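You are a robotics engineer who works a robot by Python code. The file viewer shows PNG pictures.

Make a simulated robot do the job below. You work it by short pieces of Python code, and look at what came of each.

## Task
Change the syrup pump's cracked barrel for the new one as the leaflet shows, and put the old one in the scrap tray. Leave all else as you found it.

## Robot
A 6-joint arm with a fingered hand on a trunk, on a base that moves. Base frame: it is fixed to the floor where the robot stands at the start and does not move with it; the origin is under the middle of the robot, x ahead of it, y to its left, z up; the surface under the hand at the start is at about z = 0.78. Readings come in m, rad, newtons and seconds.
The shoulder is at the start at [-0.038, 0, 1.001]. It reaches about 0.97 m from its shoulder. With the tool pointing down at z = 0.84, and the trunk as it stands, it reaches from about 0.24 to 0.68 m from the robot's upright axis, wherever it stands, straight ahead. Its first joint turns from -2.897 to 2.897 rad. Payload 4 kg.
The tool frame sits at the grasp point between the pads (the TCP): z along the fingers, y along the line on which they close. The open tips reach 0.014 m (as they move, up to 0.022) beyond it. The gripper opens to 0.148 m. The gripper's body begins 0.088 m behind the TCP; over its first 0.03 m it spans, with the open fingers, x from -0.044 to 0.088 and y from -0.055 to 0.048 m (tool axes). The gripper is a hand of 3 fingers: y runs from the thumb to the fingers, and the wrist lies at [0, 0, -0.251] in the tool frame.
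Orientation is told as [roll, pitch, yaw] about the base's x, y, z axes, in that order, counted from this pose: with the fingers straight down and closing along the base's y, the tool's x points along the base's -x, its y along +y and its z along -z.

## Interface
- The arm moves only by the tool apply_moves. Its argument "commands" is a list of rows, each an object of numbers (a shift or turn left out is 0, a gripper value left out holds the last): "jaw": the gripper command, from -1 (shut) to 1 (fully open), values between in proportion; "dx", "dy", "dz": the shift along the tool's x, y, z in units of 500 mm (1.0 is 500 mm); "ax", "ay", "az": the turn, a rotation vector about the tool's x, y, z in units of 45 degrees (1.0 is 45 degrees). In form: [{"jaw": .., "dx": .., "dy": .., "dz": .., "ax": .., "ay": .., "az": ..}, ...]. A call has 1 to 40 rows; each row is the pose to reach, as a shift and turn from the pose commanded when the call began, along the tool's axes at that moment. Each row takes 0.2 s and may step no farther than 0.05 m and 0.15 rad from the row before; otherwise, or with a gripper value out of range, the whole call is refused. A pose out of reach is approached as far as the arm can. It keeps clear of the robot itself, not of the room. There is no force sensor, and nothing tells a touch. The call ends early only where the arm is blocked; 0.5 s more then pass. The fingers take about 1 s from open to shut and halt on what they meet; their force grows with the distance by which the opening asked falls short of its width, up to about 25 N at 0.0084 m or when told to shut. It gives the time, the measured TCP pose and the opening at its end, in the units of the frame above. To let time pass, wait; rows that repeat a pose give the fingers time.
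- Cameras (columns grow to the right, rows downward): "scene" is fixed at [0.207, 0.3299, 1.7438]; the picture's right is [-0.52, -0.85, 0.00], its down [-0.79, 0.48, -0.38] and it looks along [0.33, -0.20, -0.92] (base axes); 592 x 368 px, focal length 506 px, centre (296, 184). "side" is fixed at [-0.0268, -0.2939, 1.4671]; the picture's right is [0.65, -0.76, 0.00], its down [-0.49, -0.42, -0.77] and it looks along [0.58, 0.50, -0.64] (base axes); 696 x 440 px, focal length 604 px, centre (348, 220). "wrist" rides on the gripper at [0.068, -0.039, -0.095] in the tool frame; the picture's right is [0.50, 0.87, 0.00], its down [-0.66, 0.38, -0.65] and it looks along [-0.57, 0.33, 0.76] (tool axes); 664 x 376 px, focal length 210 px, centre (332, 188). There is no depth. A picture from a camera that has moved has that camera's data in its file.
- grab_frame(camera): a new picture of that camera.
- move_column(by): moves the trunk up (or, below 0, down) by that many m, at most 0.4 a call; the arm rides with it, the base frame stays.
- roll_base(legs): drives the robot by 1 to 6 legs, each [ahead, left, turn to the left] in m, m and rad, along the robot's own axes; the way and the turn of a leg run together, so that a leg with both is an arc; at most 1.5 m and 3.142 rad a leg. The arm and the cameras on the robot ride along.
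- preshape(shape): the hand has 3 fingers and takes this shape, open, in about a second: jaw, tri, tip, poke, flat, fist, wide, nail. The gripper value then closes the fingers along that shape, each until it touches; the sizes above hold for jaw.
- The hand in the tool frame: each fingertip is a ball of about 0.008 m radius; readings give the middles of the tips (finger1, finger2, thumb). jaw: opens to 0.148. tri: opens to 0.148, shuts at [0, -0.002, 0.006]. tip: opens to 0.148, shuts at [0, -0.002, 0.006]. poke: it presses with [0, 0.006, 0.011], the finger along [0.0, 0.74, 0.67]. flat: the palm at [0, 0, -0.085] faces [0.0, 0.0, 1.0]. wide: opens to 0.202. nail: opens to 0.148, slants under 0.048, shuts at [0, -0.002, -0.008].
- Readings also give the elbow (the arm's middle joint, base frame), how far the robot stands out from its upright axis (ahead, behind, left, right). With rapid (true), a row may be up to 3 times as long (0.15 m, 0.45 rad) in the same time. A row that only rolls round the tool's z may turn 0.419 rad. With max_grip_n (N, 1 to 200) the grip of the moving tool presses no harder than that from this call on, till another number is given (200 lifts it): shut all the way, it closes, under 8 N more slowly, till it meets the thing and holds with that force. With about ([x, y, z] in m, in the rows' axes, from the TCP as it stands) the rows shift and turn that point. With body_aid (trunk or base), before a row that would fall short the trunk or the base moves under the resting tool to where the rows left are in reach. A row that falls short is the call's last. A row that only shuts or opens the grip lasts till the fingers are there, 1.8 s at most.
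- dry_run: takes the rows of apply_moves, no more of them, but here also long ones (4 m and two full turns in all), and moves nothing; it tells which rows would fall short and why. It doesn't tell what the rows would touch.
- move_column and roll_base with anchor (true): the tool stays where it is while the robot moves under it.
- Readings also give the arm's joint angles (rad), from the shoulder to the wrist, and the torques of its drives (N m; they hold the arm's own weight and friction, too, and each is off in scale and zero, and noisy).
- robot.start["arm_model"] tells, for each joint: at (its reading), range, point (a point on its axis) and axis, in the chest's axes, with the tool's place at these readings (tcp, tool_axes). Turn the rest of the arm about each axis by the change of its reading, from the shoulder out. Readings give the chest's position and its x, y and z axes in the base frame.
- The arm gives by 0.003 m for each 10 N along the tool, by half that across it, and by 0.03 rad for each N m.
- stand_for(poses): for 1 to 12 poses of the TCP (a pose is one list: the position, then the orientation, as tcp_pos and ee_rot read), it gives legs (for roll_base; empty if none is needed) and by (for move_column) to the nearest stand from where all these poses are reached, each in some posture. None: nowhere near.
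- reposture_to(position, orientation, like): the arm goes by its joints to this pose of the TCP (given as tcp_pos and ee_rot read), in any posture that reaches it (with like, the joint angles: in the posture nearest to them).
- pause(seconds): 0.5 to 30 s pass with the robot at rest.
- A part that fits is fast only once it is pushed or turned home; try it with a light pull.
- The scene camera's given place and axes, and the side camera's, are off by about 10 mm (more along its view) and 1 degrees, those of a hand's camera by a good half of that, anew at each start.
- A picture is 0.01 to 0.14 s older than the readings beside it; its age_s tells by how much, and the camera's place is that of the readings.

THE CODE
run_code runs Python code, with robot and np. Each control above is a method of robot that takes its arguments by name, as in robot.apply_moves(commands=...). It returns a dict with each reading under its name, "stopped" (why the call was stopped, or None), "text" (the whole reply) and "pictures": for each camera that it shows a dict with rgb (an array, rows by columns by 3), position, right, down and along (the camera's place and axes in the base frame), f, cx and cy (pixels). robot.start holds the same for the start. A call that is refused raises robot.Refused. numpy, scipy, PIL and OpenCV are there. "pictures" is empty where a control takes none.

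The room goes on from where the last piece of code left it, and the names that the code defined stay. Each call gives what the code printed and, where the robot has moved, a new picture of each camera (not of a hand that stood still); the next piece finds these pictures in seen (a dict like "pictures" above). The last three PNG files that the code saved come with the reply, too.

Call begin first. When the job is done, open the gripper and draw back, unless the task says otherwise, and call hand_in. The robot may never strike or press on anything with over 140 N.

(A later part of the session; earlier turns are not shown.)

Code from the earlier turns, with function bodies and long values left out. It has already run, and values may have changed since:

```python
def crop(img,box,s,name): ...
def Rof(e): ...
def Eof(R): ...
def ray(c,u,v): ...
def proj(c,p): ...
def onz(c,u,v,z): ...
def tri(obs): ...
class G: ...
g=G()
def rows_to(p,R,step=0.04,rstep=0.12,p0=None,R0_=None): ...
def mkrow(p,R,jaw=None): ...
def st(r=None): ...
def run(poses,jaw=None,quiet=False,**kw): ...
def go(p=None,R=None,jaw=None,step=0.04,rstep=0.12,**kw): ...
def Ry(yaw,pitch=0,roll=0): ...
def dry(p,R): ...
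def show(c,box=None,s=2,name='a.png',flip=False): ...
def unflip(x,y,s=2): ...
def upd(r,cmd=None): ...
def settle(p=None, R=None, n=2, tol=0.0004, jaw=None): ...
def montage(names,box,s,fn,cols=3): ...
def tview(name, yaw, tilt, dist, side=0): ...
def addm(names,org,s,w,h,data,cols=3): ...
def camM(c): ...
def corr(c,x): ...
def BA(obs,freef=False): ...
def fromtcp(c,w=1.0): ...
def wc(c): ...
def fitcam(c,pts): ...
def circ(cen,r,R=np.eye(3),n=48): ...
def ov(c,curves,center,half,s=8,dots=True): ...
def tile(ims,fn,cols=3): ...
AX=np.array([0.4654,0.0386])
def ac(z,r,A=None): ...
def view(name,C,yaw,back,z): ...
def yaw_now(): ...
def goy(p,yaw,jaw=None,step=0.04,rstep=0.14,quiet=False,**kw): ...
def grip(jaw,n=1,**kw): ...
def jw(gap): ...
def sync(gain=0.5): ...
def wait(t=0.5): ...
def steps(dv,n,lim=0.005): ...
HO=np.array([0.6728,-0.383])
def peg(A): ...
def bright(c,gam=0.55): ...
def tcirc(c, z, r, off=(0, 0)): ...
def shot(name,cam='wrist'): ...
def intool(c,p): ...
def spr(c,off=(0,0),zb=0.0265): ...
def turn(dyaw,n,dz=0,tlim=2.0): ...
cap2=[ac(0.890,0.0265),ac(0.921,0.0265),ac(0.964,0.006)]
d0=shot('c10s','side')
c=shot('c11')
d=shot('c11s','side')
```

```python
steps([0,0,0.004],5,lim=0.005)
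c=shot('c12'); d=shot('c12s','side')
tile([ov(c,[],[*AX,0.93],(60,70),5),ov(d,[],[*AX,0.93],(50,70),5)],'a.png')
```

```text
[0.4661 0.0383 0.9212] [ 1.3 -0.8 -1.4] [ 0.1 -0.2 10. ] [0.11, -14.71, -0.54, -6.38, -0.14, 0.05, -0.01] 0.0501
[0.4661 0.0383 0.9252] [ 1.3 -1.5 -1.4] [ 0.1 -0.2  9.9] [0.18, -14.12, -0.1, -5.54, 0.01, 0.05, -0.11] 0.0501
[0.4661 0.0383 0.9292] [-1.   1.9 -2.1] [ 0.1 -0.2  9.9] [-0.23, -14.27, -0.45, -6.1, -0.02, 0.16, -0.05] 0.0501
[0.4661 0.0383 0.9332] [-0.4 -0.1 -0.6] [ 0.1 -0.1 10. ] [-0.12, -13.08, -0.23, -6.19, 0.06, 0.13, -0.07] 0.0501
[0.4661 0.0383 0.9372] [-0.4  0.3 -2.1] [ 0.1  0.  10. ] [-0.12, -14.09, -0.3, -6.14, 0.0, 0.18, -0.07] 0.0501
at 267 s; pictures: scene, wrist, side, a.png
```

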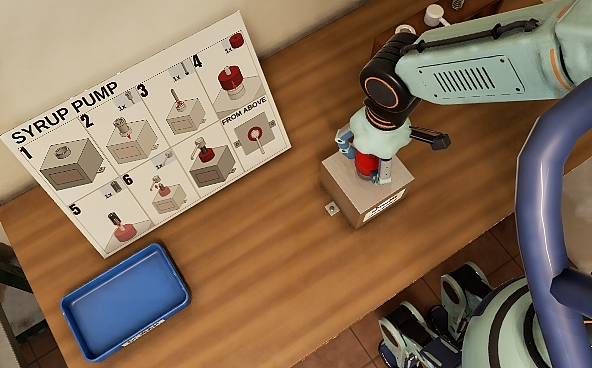

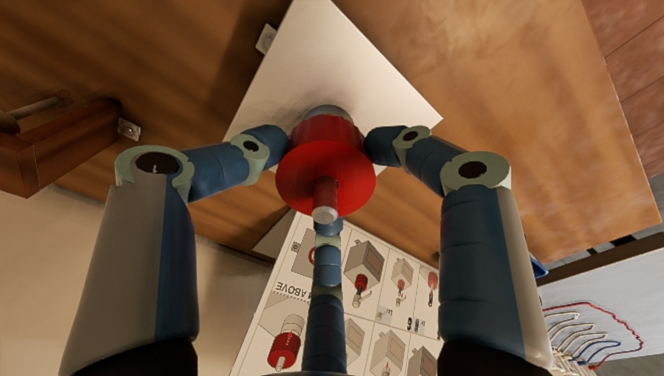

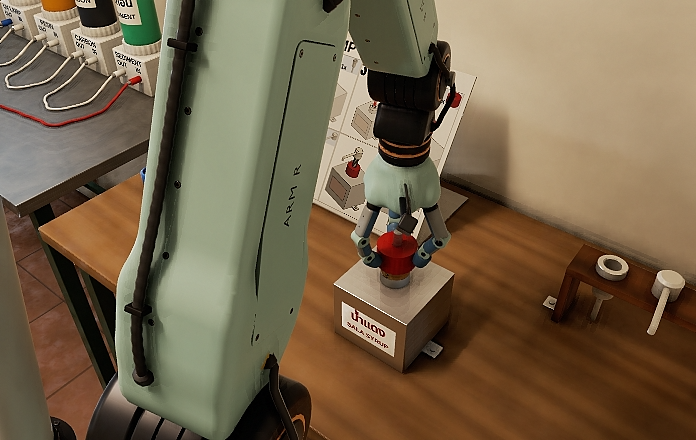

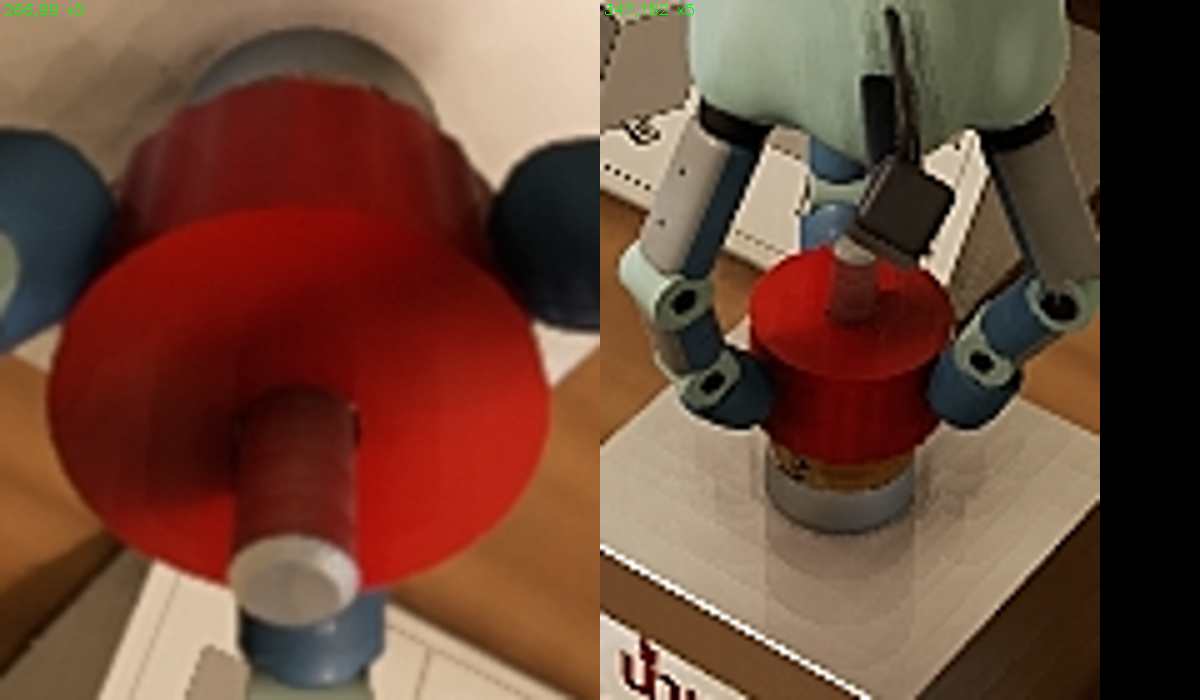

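```python
go(g.p+[0,0,0.065],step=0.008)
c=shot('c13'); d=shot('c13s','side')
def capm(c,zt=-0.0085,off=(0,0)): return [tcirc(c,zt,0.0265,off),tcirc(c,zt+0.031,0.0265,off)]
i1=ov(c,capm(c),c['tp']+[0,0,-0.02],(60,70),5); i2=ov(d,capm(c),[*AX,0.95],(50,70),5)
tile([i1,i2],'a.png')
CP=np.array([0.45,-0.17])
go(g.p+[0,0,0.02]); goy([*CP,1.02],-30); go([*CP,0.83]); wait(); sync(0.5)
d=shot('c14s','side'); tile([ov(d,[],[*AX,0.91],(40,50),9)],'b.png')
```

```text
t 269.6 tcp [0.4654 0.0384 1.0033] rot [ 0.1  0.  10. ] gap 0.0498 q [-0.297, 0.014, 0.0, 2.075, -0.061, 0.892, -1.412] stop None
t 270.3 tcp [0.4642 0.0348 1.0253] rot [ 0.1  0.  10. ] gap 0.0494 q [-0.293, -0.019, 0.0, 2.051, -0.058, 0.949, -1.419] stop None
t 272.2 tcp [ 0.4513 -0.172   1.0173] rot [  0.1  -0.1 -30.1] gap 0.0499 q [0.307, -0.042, 0.0, 2.101, 0.065, 0.92, -1.388] stop None
t 273.7 tcp [ 0.4487 -0.1735  0.8289] rot [  0.1   0.  -30. ] gap 0.0499 q [0.288, 0.353, 0.0, 2.25, 0.127, 0.382, -1.449] stop None
   meas [ 0.4493 -0.1726  0.8284] [  0.17  -0.11 -30.02] meas-model mm [-0.7 -2.6 -1.6] tq [0.9, -16.24, -0.25, -3.87, 0.08, 0.14, -0.11]
at 274 s; pictures: scene, wrist, side, a.png, b.png
```

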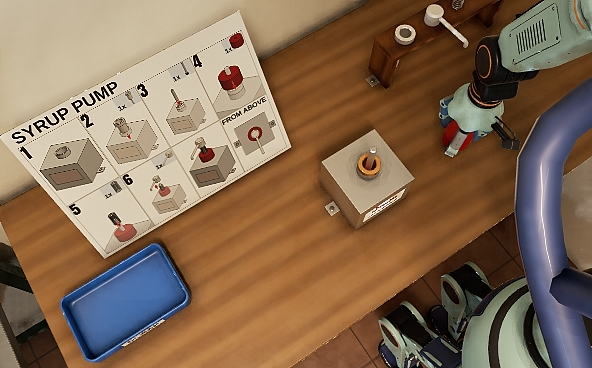

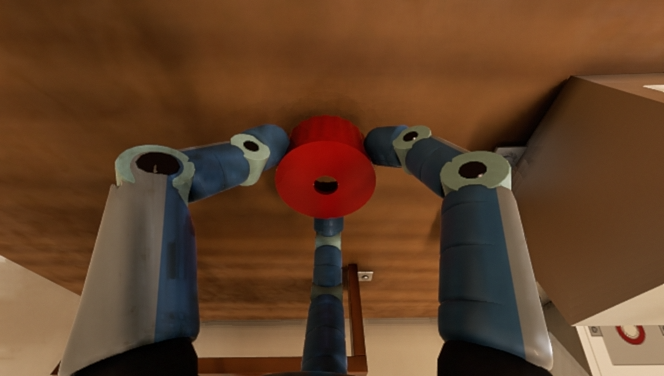

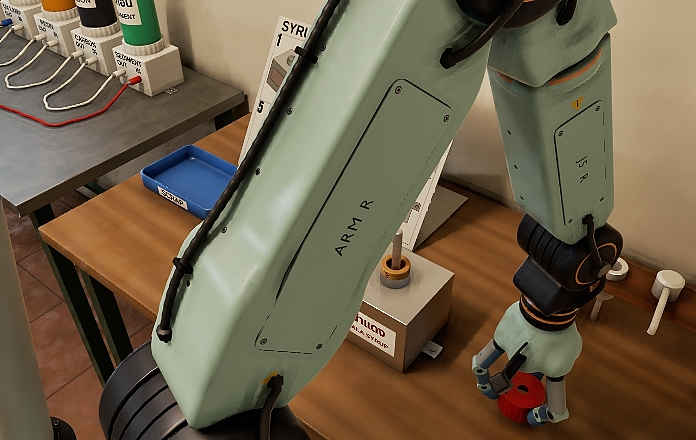

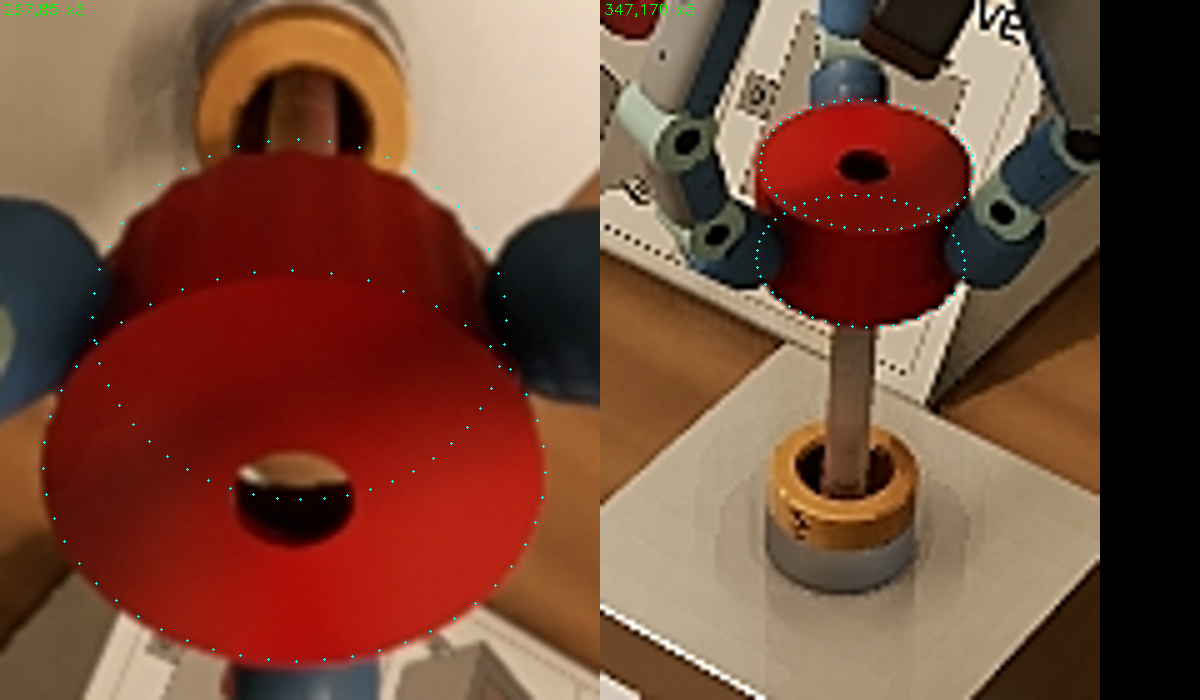

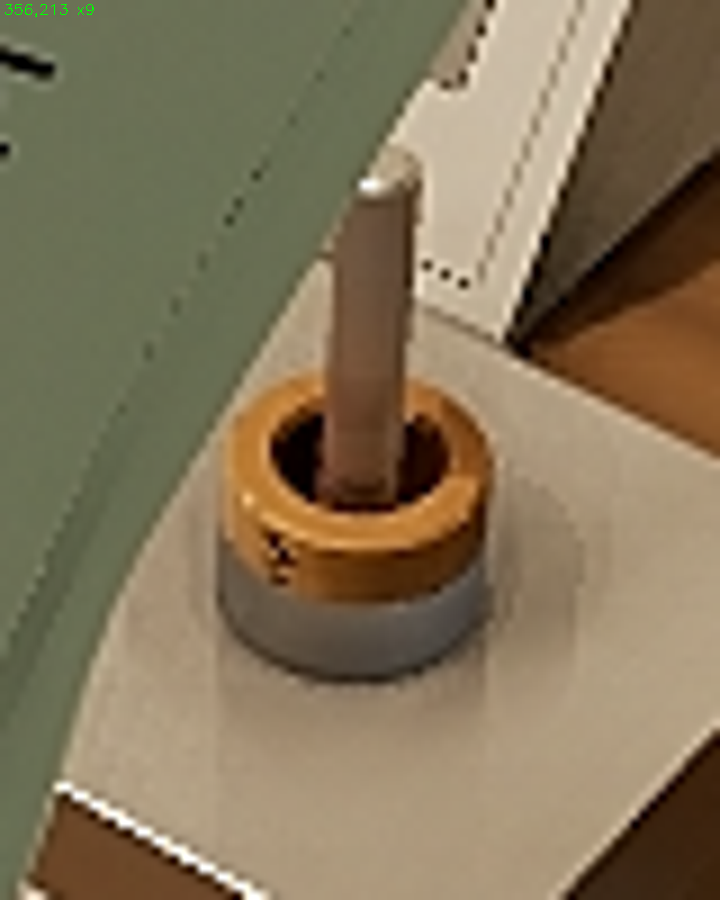

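```python
go([*CP,0.812],step=0.01); wait()
def down_until(dz,n,thr=1.6,base=None):
    base=g.last['joint torques'][1] if base is None else base
    for i in range(n):
        go(g.p+[0,0,-dz],quiet=True); r=g.last; e=np.array(r['tcp_pos'])-g.p
        print(g.p.round(4),(e*1000).round(1),np.degrees(r['ee_rot']).round(1),r['joint torques'],r['finger_gap'])
        if r['stopped'] or r['joint torques'][1]-base>thr: print('contact'); return True
    return False
down_until(0.0015,9)
```

```text
t 275.1 tcp [ 0.4518 -0.1684  0.8123] rot [  0.2  -0.1 -30. ] gap 0.0499 q [0.272, 0.394, 0.0, 2.251, 0.138, 0.337, -1.443] stop None
   meas [ 0.4516 -0.1685  0.8124] [  0.17  -0.11 -30.02] meas-model mm [1.6 1.5 0.4] tq [1.01, -16.3, -0.42, -3.59, 0.02, 0.06, -0.07]
[ 0.45   -0.17    0.8105] [1.1 1.  0.3] [  0.2   0.  -30. ] [1.05, -16.48, -0.29, -3.68, 0.03, 0.04, -0.12] 0.0499
[ 0.45  -0.17   0.809] [ 0.5  0.6 -0.8] [  0.2   0.  -30. ] [0.91, -16.72, -0.31, -3.72, -0.07, 0.06, -0.01] 0.0499
[ 0.45   -0.17    0.8075] [ 0.   2.  -0.7] [  0.2  -0.1 -30. ] [0.79, -16.18, -0.55, -3.67, 0.03, 0.06, -0.05] 0.0499
[ 0.45  -0.17   0.806] [ 1.1  0.6 -0.1] [  0.2  -0.1 -30. ] [0.95, -16.38, -0.34, -3.73, 0.0, 0.1, -0.07] 0.0499
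[ 0.45   -0.17    0.8045] [1.1 0.2 0.8] [  0.2  -0.1 -30. ] [1.23, -16.36, -0.32, -3.6, -0.02, 0.13, 0.01] 0.0499
[ 0.45  -0.17   0.803] [-0.2  1.2  0.9] [  0.2  -0.1 -30. ] [0.94, -16.46, -0.25, -3.57, 0.01, 0.08, -0.05] 0.0499
[ 0.45   -0.17    0.8015] [1.2 0.8 0.9] [  0.1  -0.1 -29.9] [1.02, -14.38, -0.37, -2.93, 0.03, 0.04, -0.09] 0.0501
contact
at 280 s; pictures: scene, wrist, side
```

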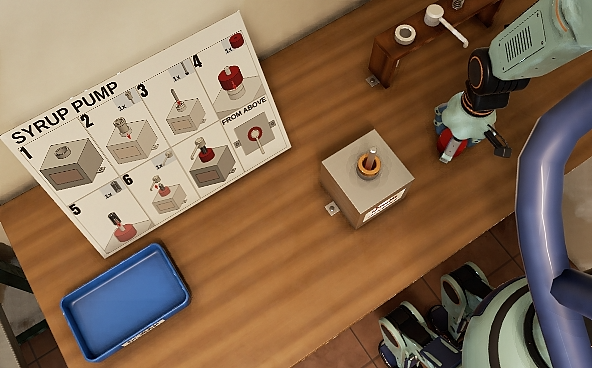

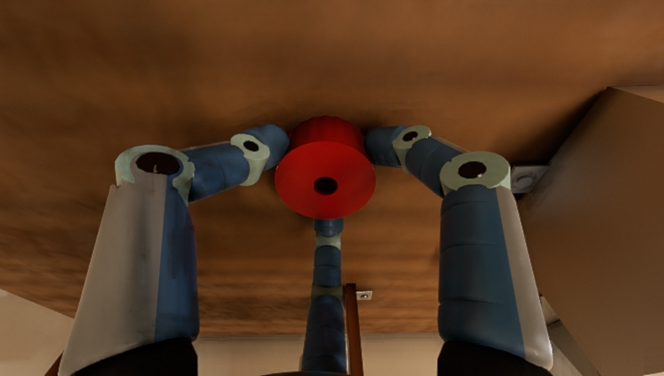

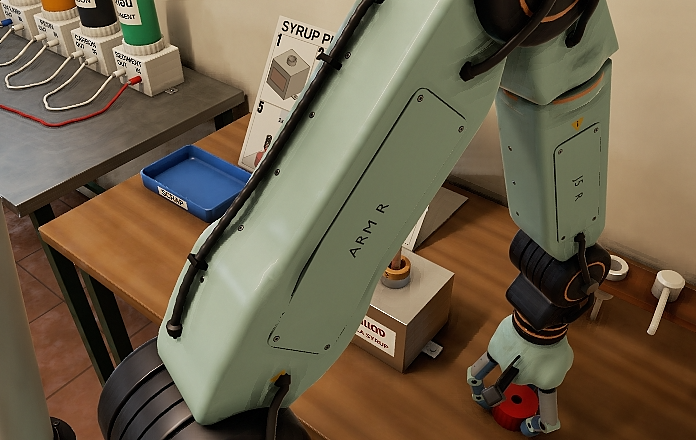

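```python
go(g.p+[0,0,0.0007]); g.cap_pose=(g.p.copy(),g.R.copy(),np.array(g.last['tcp_pos']))
grip(jw(0.056),2); grip(jw(0.075),2)
c0=shot('c15')
go(g.p+[0,0,0.06],step=0.02); c1=shot('c16')
go([*CP,1.02]); grip(jw(0.062)); goy([*AX,1.02],-147.4); wait(); sync(0.4)
go([*AX,0.93],step=0.02); wait(); sync(0.4)
c=shot('b0'); d=shot('b0s','side')
bar=[ac(0.880,0.020),ac(0.896,0.020),ac(0.907,0.020),ac(0.908,0.0125)]
tile([ov(c,bar,[*AX,0.905],(45,50),8),ov(d,bar,[*AX,0.905],(30,33),12)],'a.png')
```

```text
t 281.2 tcp [ 0.4505 -0.1705  0.8041] rot [  0.2  -0.1 -30. ] gap 0.0499 q [0.272, 0.422, 0.0, 2.25, 0.152, 0.312, -1.459] stop None
jaw -0.243 gap 0.0552 tips [[0.0278, 0.0175, 0.0048], [-0.0299, 0.0187, 0.0045], [0.0001, -0.034, 0.0046]] None
jaw 0.014 gap 0.075 tips [[0.0398, 0.023, 0.0065], [-0.0402, 0.0232, 0.0049], [-0.0003, -0.045, 0.0061]] None
t 284.1 tcp [ 0.4521 -0.1682  0.8625] rot [  0.2  -0.2 -30. ] gap 0.0751 q [0.274, 0.269, 0.0, 2.244, 0.101, 0.468, -1.405] stop None
t 285.4 tcp [ 0.4512 -0.1704  1.0216] rot [  0.2  -0.2 -30. ] gap 0.0751 q [0.302, -0.051, 0.0, 2.096, 0.063, 0.935, -1.381] stop None
jaw -0.162 gap 0.059 tips [[0.0316, 0.0183, 0.006], [-0.0319, 0.0186, 0.0053], [-0.0004, -0.0369, 0.0058]] None
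t 289.7 tcp [0.4665 0.0407 1.0198] rot [  -0.1    0.2 -147.4] gap 0.061 q [-0.302, -0.007, 0.0, 2.047, -0.059, 0.941, 1.337] stop None
   meas [0.4665 0.0404 1.0198] [  -0.23    0.4  -147.19] meas-model mm [ 1.1  1.8 -0.2] tq [-0.13, -12.34, -0.37, -6.91, 0.04, 0.03, -0.11]
t 291.7 tcp [0.4651 0.0369 0.9325] rot [  -0.2    0.3 -147.2] gap 0.061 q [-0.283, 0.138, 0.0, 2.159, -0.066, 0.684, 1.332] stop None
   meas [0.4655 0.0372 0.9324] [  -0.23    0.4  -147.19] meas-model mm [ 0.1 -1.4  2.4] tq [-0.16, -13.97, -0.16, -6.08, 0.04, 0.03, -0.05]
at 292 s; pictures: scene, wrist, side, a.png
```

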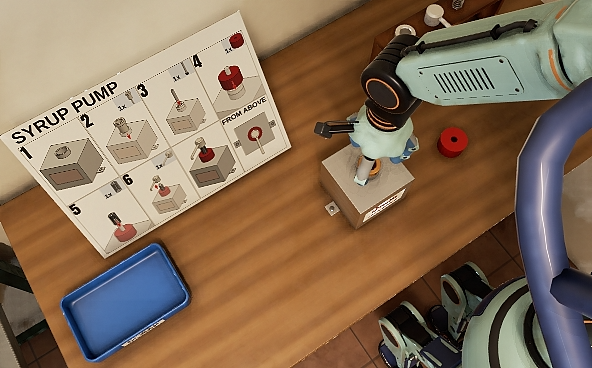

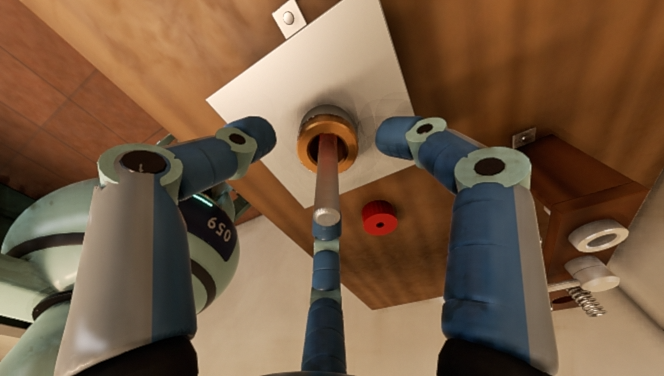

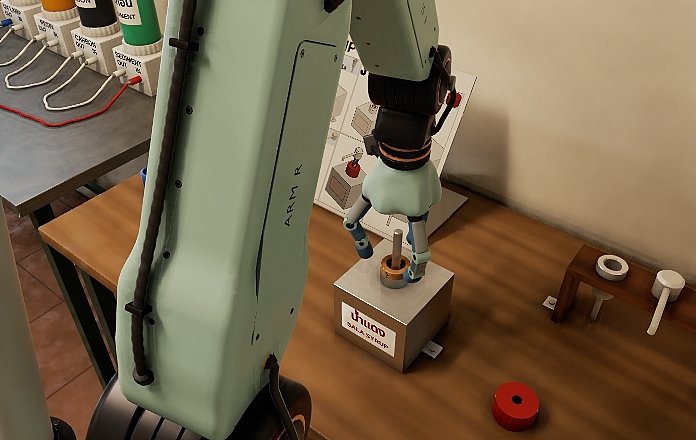

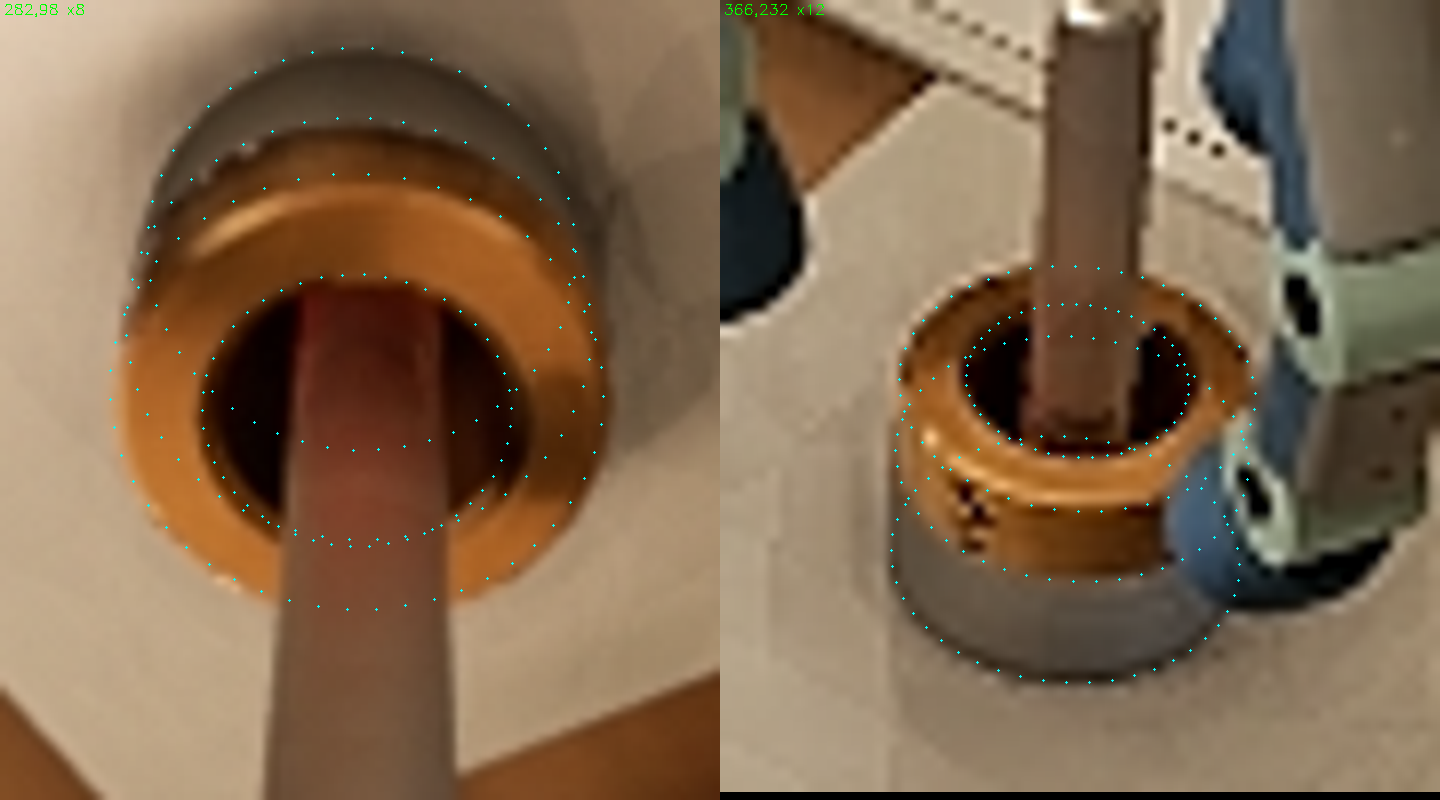

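```python
go([AX[0]+0.0003,AX[1]+0.0003,0.9085],step=0.01); wait()
grip(jw(0.049)); grip(-1,2,max_grip_n=14); wait()
c0=shot('b1')
steps([0,0,0.003],4,lim=0.005)
c=shot('b2'); d=shot('b2s','side')
tile([ov(c0,bar,[*AX,0.905],(50,55),5),ov(c,bar,[*AX,0.905],(50,55),5),ov(d,bar,[*AX,0.905],(35,40),7)],'a.png')
```

```text
t 293.1 tcp [0.4661 0.0392 0.9077] rot [  -0.2    0.3 -147.2] gap 0.061 q [-0.283, 0.192, 0.0, 2.173, -0.073, 0.616, 1.34] stop None
   meas [0.466  0.0392 0.908 ] [  -0.23    0.4  -147.19] meas-model mm [ 0.3  0.3 -0.5] tq [-0.14, -14.55, -0.33, -5.64, 0.05, 0.08, -0.08]
jaw -0.338 gap 0.0473 tips [[0.0264, 0.0155, 0.0057], [-0.027, 0.0149, 0.005], [-0.0004, -0.0306, 0.0058]] None
jaw -1 gap 0.0365 tips [[0.0216, 0.0133, 0.0062], [-0.0223, 0.0119, 0.0052], [-0.0005, -0.0238, 0.0045]] None
   meas [0.4661 0.0393 0.9078] [  -0.23    0.4  -147.19] meas-model mm [ 0.4  0.4 -0.7] tq [-0.33, -14.55, -0.53, -5.76, 0.01, 0.07, -0.1]
[0.4657 0.0389 0.9115] [-1.1  0.1 -2. ] [  -0.2    0.4 -147.2] [-0.67, -14.27, -0.09, -5.54, -0.01, 0.19, -0.06] 0.0365
[0.4657 0.0389 0.9145] [ 0.1  1.6 -1. ] [  -0.2    0.4 -147.2] [-0.46, -14.67, -0.38, -6.18, 0.07, 0.15, -0.12] 0.0365
[0.4657 0.0389 0.9175] [ 0.5  0.6 -1.1] [  -0.2    0.4 -147.2] [-0.26, -14.75, -0.49, -6.02, 0.05, 0.12, -0.13] 0.0364
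[0.4657 0.0389 0.9205] [-0.1 -0.4 -1.2] [  -0.2    0.4 -147.2] [-0.26, -14.27, -0.45, -6.27, 0.06, 0.15, -0.05] 0.0364
at 299 s; pictures: scene, wrist, side, a.png
```

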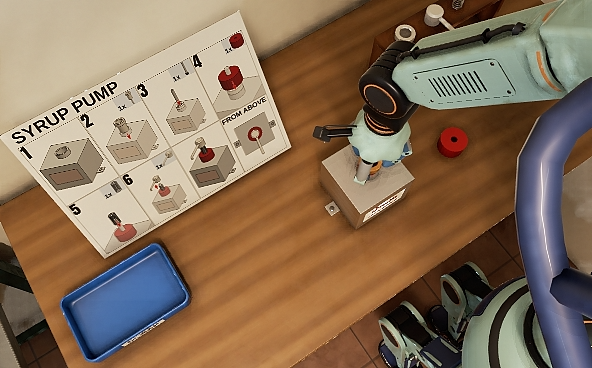

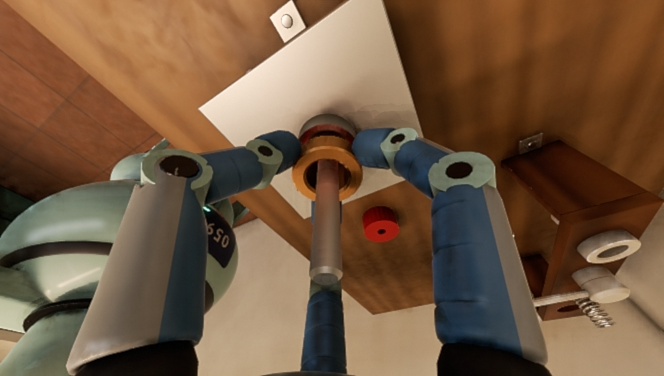

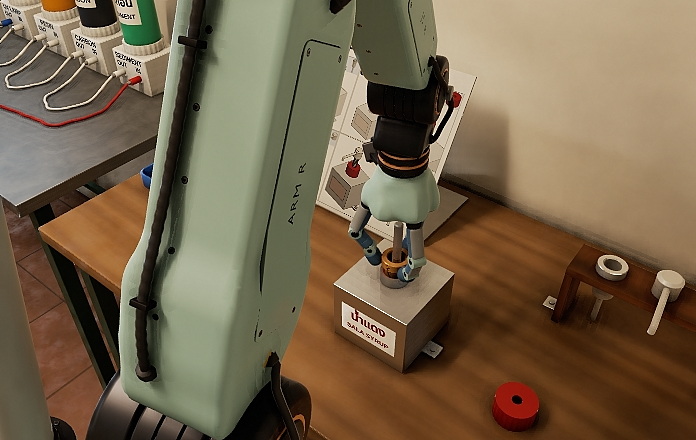

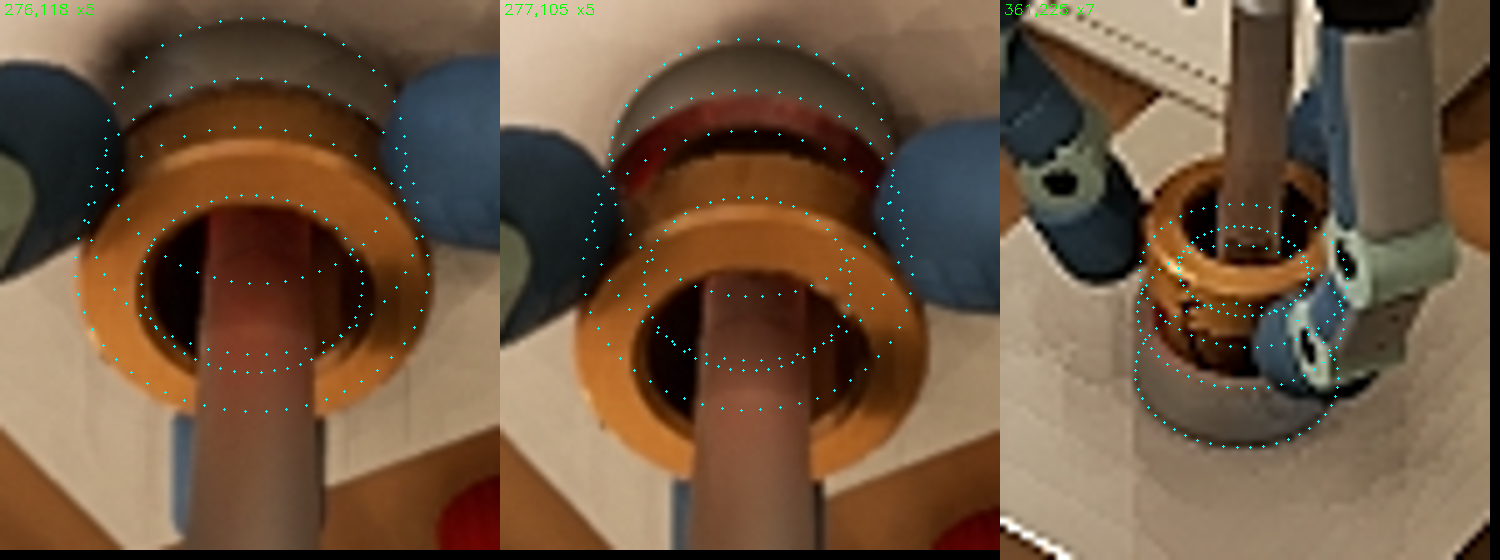

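```python
go(g.p+[0,0,0.06],step=0.008); d0=shot('b3s','side')
go(g.p+[0,0,0.065],step=0.01); wait()
c=shot('b4'); d=shot('b4s','side'); e=shot('b4c','scene')
tile([ov(d0,[],[*AX,0.96],(35,65),7),ov(d,[],[*AX,0.97],(35,65),7),ov(e,[],[*AX,0.97],(35,65),7)],'a.png')
```

```text
t 300.7 tcp [0.4674 0.0393 0.9778] rot [  -0.2    0.4 -147.2] gap 0.0362 q [-0.293, 0.056, 0.0, 2.103, -0.059, 0.82, 1.33] stop None
t 302.4 tcp [0.4661 0.0405 1.045 ] rot [  -0.2    0.4 -147.2] gap 0.0362 q [-0.305, -0.038, 0.0, 2.007, -0.054, 1.011, 1.33] stop None
   meas [0.4662 0.0403 1.045 ] [  -0.23    0.4  -147.19] meas-model mm [ 0.5  1.4 -0.5] tq [-0.16, -11.17, -0.55, -7.36, 0.01, 0.01, -0.04]
at 303 s; pictures: scene, wrist, side, a.png
```

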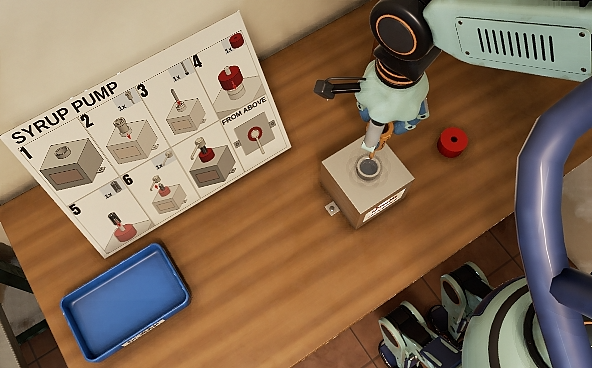

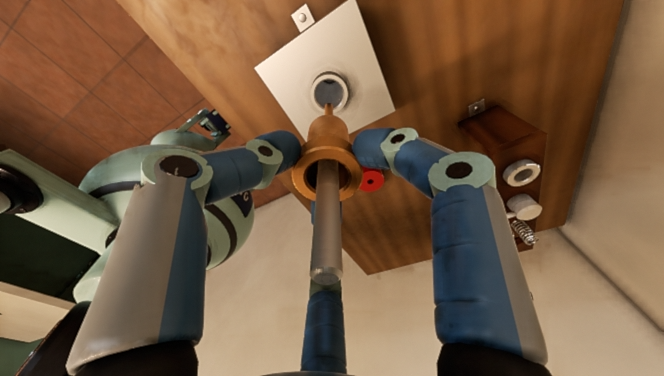

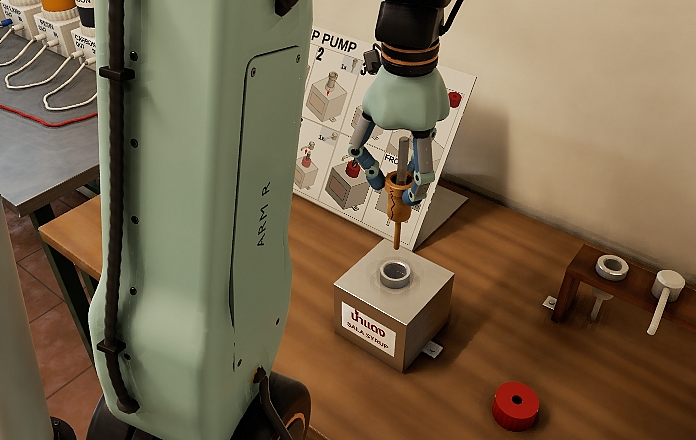

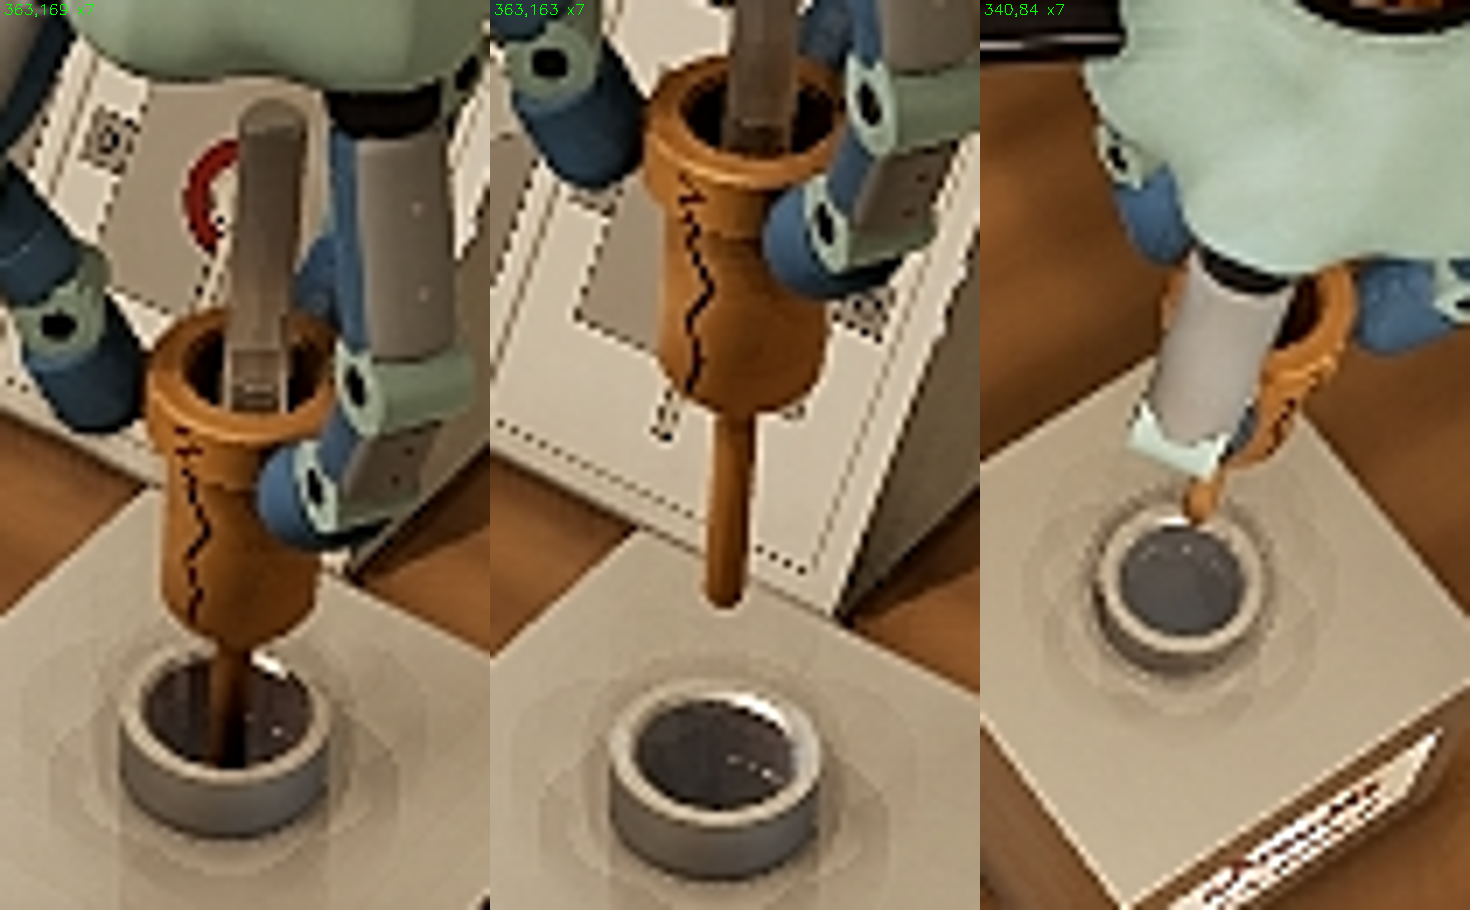

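```python
def barm(c,zt=-0.0005,off=(0,0),tilt=(0,0)):
    o=lambda z:(off[0]+tilt[0]*(z-zt),off[1]+tilt[1]*(z-zt))
    return [tcirc(c,zt+z,r,o(zt+z)) for z,r in [(0.001,0.020),(0,0.013),(0.012,0.020),(0.055,0.015),(0.105,0.0035)]]
tile([ov(c,barm(c),c['tp']+[0,0,-0.03],(40,62),8),ov(d,barm(c),c['tp']+[0,0,-0.055],(30,55),9)],'a.png')
print(c['tp'])
p,e_=tri([(d,363+(724-490)/7,163+597/7),(e,340+(1198-980)/7,84+508/7)]); print(p,e_,c['tR'].T@(p-c['tp']))
```

```text
[0.4657 0.0397 1.0442]
[0.4669 0.0394 0.9348] [array([ 0.5, -0.3]), array([-0. ,  0.4])] [0.0002 0.0013 0.1094]
at 303 s; pictures: a.png
```

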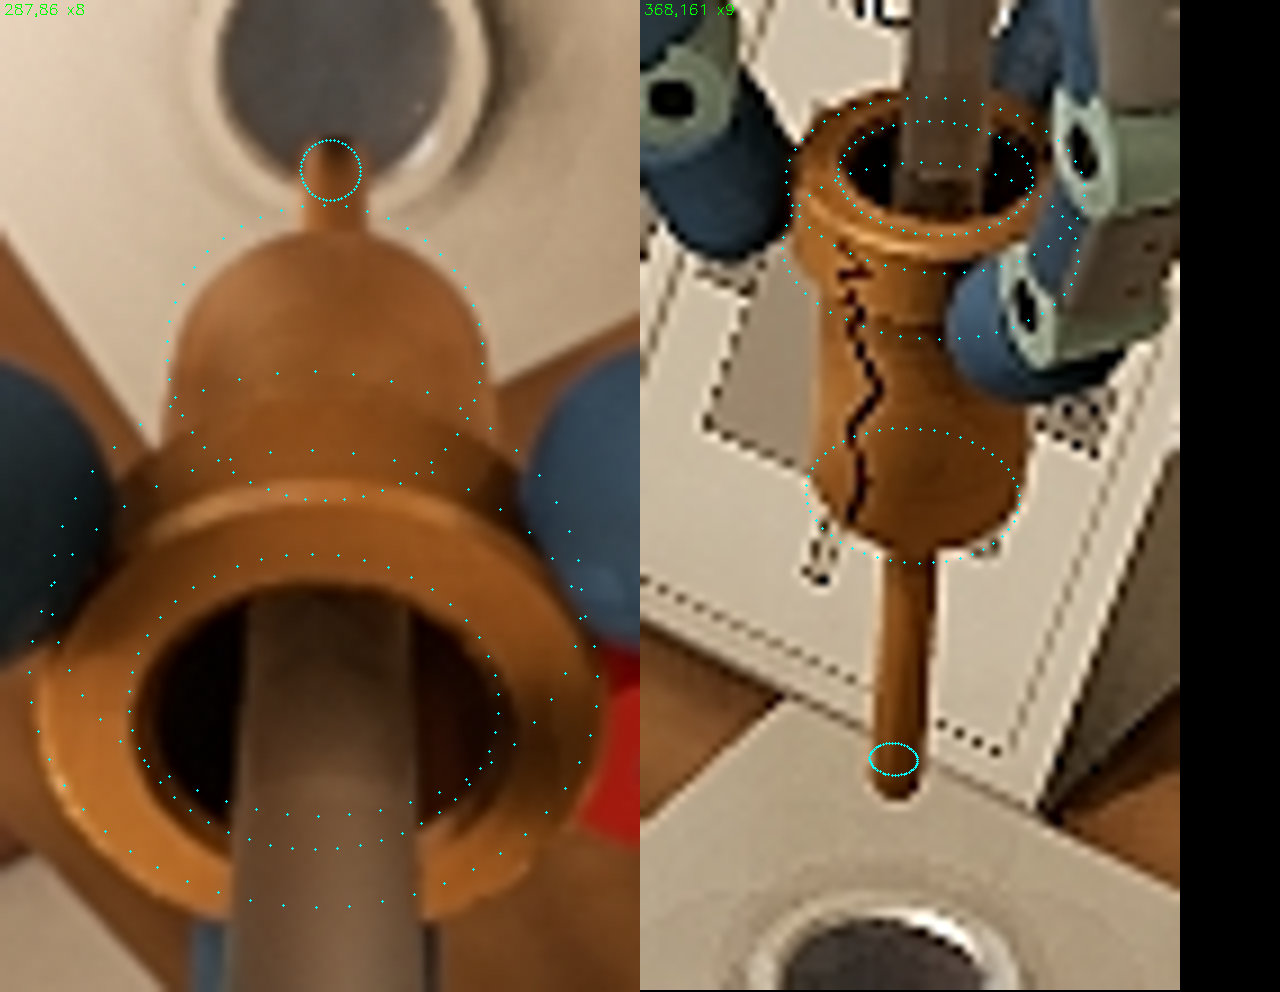

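```python
go([*AX,1.06]); goy([*HO,1.06],-117.4,step=0.03); go([*HO,1.02],step=0.02); wait(); sync(0.5)
go([*HO,1.015]); wait()
c=shot('b5'); print(c['tp'])
tile([ov(bright(c),[ac(0.888,0.016,HO),tcirc(c,c['tp'][2]-0.888,0.0005)],[*HO,0.91],(35,40),11)],'a.png')
```

```text
t 303.6 tcp [0.4664 0.0397 1.0603] rot [  -0.2    0.4 -147.2] gap 0.0362 q [-0.304, -0.058, 0.0, 1.981, -0.052, 1.054, 1.326] stop None
t 307.4 tcp [ 0.6727 -0.3828  1.0603] rot [  -0.1   -0.3 -117.3] gap 0.0362 q [0.525, 0.782, 0.0, 0.646, 0.077, 1.571, -0.04] stop None
t 308.1 tcp [ 0.674  -0.3836  1.0208] rot [  -0.1   -0.3 -117.3] gap 0.0362 q [0.52, 0.771, 0.0, 0.78, 0.077, 1.447, -0.044] stop None
   meas [ 0.6739 -0.3836  1.0211] [  -0.06   -0.34 -117.34] meas-model mm [ 1.1 -0.6  1.1] tq [2.19, -25.88, -0.33, -8.21, 0.03, 0.13, -0.06]
t 309.3 tcp [ 0.6738 -0.3827  1.0145] rot [  -0.1   -0.3 -117.3] gap 0.0362 q [0.52, 0.766, 0.0, 0.806, 0.077, 1.426, -0.044] stop None
   meas [ 0.6738 -0.3828  1.0147] [  -0.06   -0.34 -117.34] meas-model mm [ 1.   0.2 -0.3] tq [2.12, -25.71, -0.17, -8.27, 0.0, 0.12, -0.11]
[ 0.6733 -0.3834  1.015 ]
at 310 s; pictures: scene, wrist, side, a.png
```

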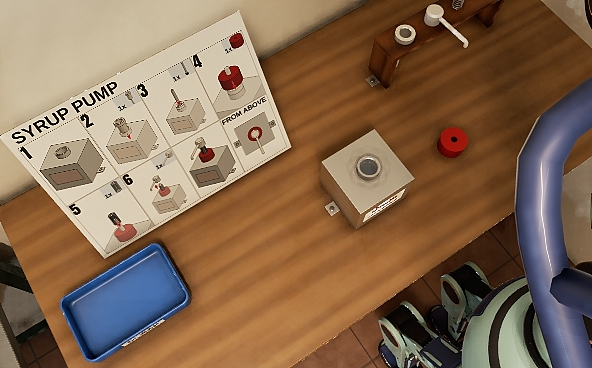

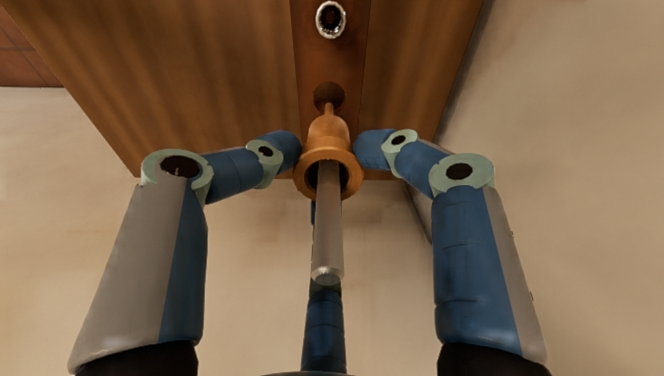

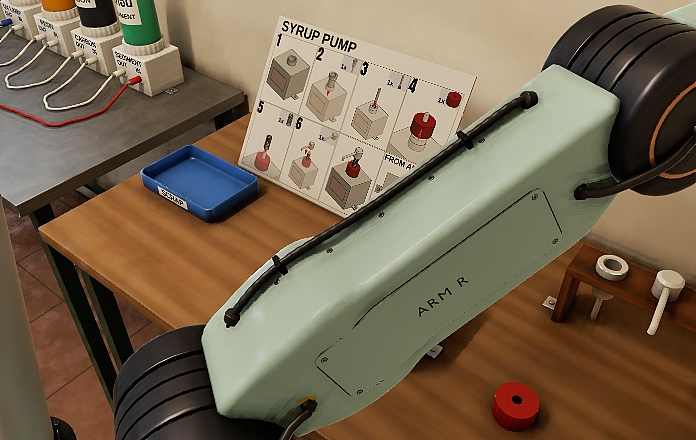

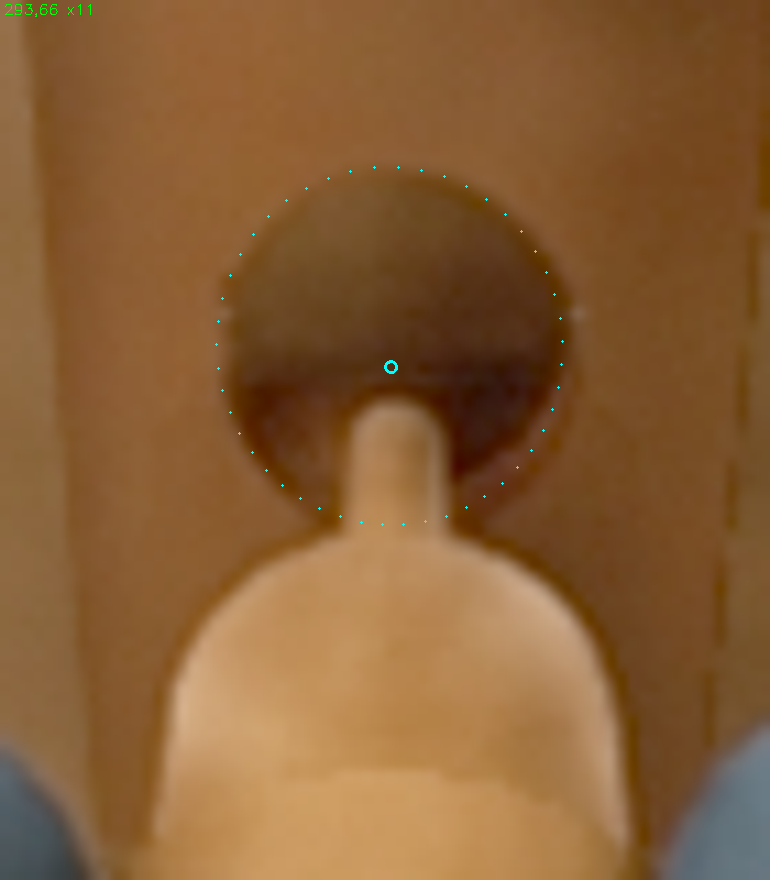

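```python
go([HO[0],HO[1],0.955],step=0.01); wait()
c=shot('b6'); print(c['tp'])
tile([ov(bright(c),[tcirc(c,c['tp'][2]-0.888,0.0163,(0.0003,0.0005)),tcirc(c,0.048,0.015,(0.0003,0.0005))],[*HO,0.90],(35,40),11)],'a.png')
```

```text
t 311.4 tcp [ 0.6719 -0.3812  0.9534] rot [  -0.1   -0.3 -117.3] gap 0.0362 q [0.51, 0.791, 0.0, 0.934, 0.079, 1.274, -0.045] stop None
   meas [ 0.6732 -0.3816  0.9537] [  -0.06   -0.34 -117.34] meas-model mm [ 0.4  1.4 -1.3] tq [2.26, -26.02, -0.41, -8.11, 0.06, 0.13, -0.06]
[ 0.6724 -0.3811  0.9546]
at 312 s; pictures: scene, wrist, side, a.png
```

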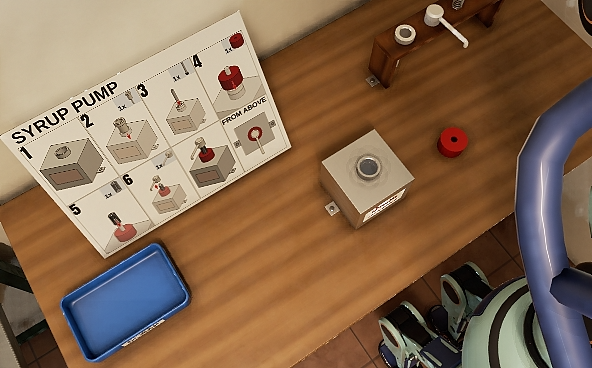

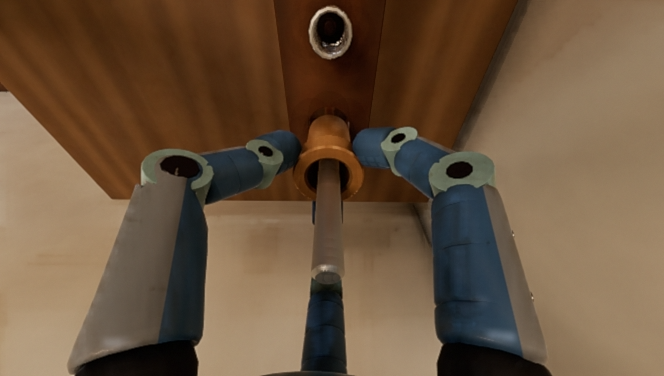

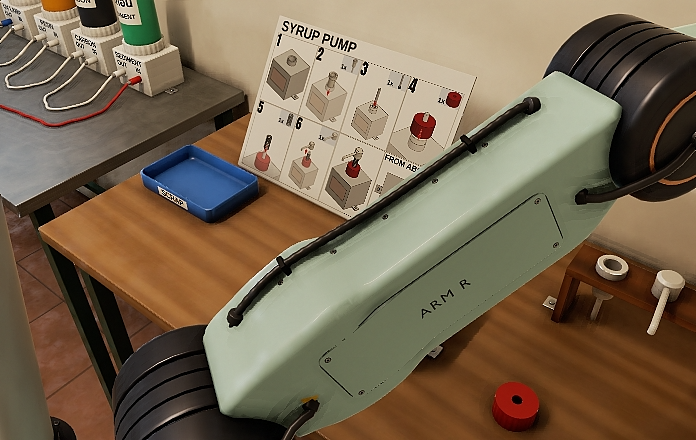

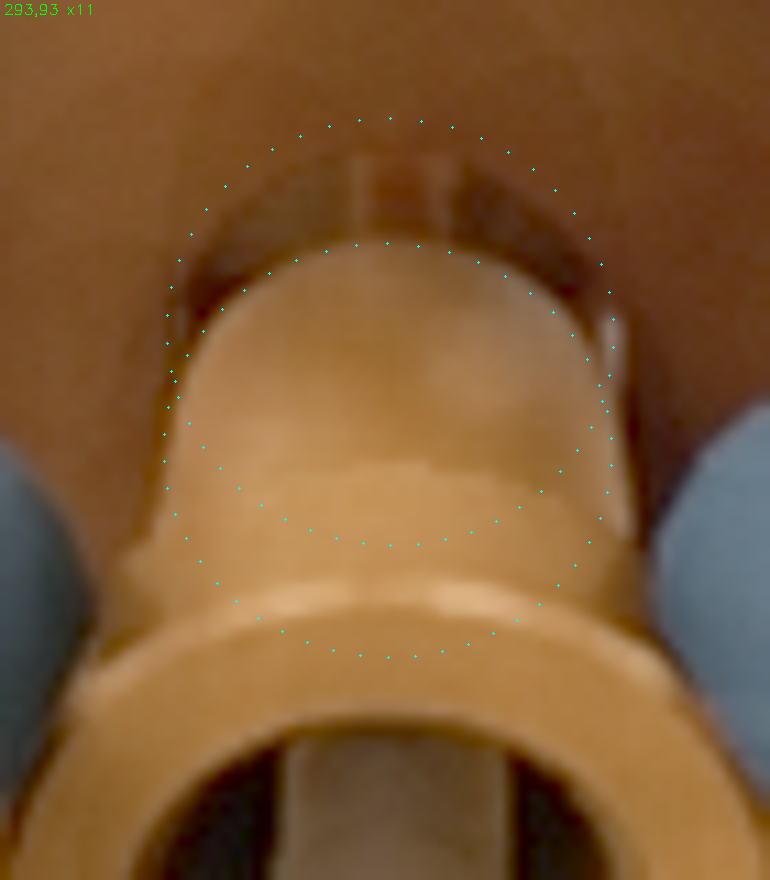

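```python
go(g.p+[0.0003,-0.0018,-0.006]); wait()
c=shot('b7'); print(c['tp'])
i1=ov(bright(c),[tcirc(c,c['tp'][2]-0.888,0.0163,(0.0003,0.0005)),tcirc(c,0.048,0.015,(0.0003,0.0005))],[*HO,0.90],(35,40),9)
base=g.last['joint torques'][1]
hit=down_until(0.003,8,thr=2.5,base=base)
c=shot('b8')
tile([i1,ov(bright(c),[],[*HO,0.90],(35,40),9)],'a.png')
```

```text
t 312.5 tcp [ 0.6732 -0.3822  0.9485] rot [  -0.1   -0.3 -117.3] gap 0.0362 q [0.511, 0.799, 0.0, 0.93, 0.079, 1.267, -0.047] stop None
   meas [ 0.6736 -0.3822  0.9484] [  -0.06   -0.34 -117.34] meas-model mm [ 0.5  2.6 -0.6] tq [2.07, -26.21, -0.49, -7.75, 0.03, 0.09, -0.1]
[ 0.6735 -0.3824  0.9481]
[ 0.6731 -0.3848  0.946 ] [ 1.4  2.4 -0.1] [  -0.1   -0.3 -117.3] [2.13, -26.13, -0.4, -8.05, 0.03, 0.03, -0.06] 0.0362
[ 0.6731 -0.3848  0.943 ] [-0.3  0.7 -0.1] [   0.    -0.3 -117.3] [2.27, -26.13, -0.29, -8.12, 0.0, 0.09, -0.05] 0.0362
[ 0.6731 -0.3848  0.94  ] [-1.3  1.3  0.5] [  -0.1   -0.3 -117.3] [1.87, -26.68, -0.41, -7.85, 0.02, 0.04, -0.08] 0.0362
[ 0.6731 -0.3848  0.937 ] [-0.7  0.7  0.7] [  -0.1   -0.3 -117.3] [1.97, -26.15, -0.12, -7.84, 0.02, 0.01, -0.07] 0.0362
[ 0.6731 -0.3848  0.934 ] [-1.5  1.3  0.5] [  -0.1   -0.3 -117.3] [1.87, -26.65, -0.38, -8.08, 0.05, 0.01, -0.06] 0.0362
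[ 0.6731 -0.3848  0.931 ] [-0.2  0.6 -0.1] [  -0.1   -0.3 -117.3] [2.66, -26.65, -0.27, -7.89, -0.06, 0.06, -0.09] 0.0362
[ 0.6731 -0.3848  0.928 ] [-1.3  0.5  0.2] [  -0.1   -0.3 -117.3] [2.23, -26.11, -0.48, -8.01, -0.09, -0.01, -0.08] 0.0362
[ 0.6731 -0.3848  0.925 ] [0.  0.9 0.6] [  -0.1   -0.3 -117.3] [2.79, -25.97, -0.29, -8.44, -0.15, -0.14, -0.05] 0.0362
at 317 s; pictures: scene, wrist, side, a.png
```

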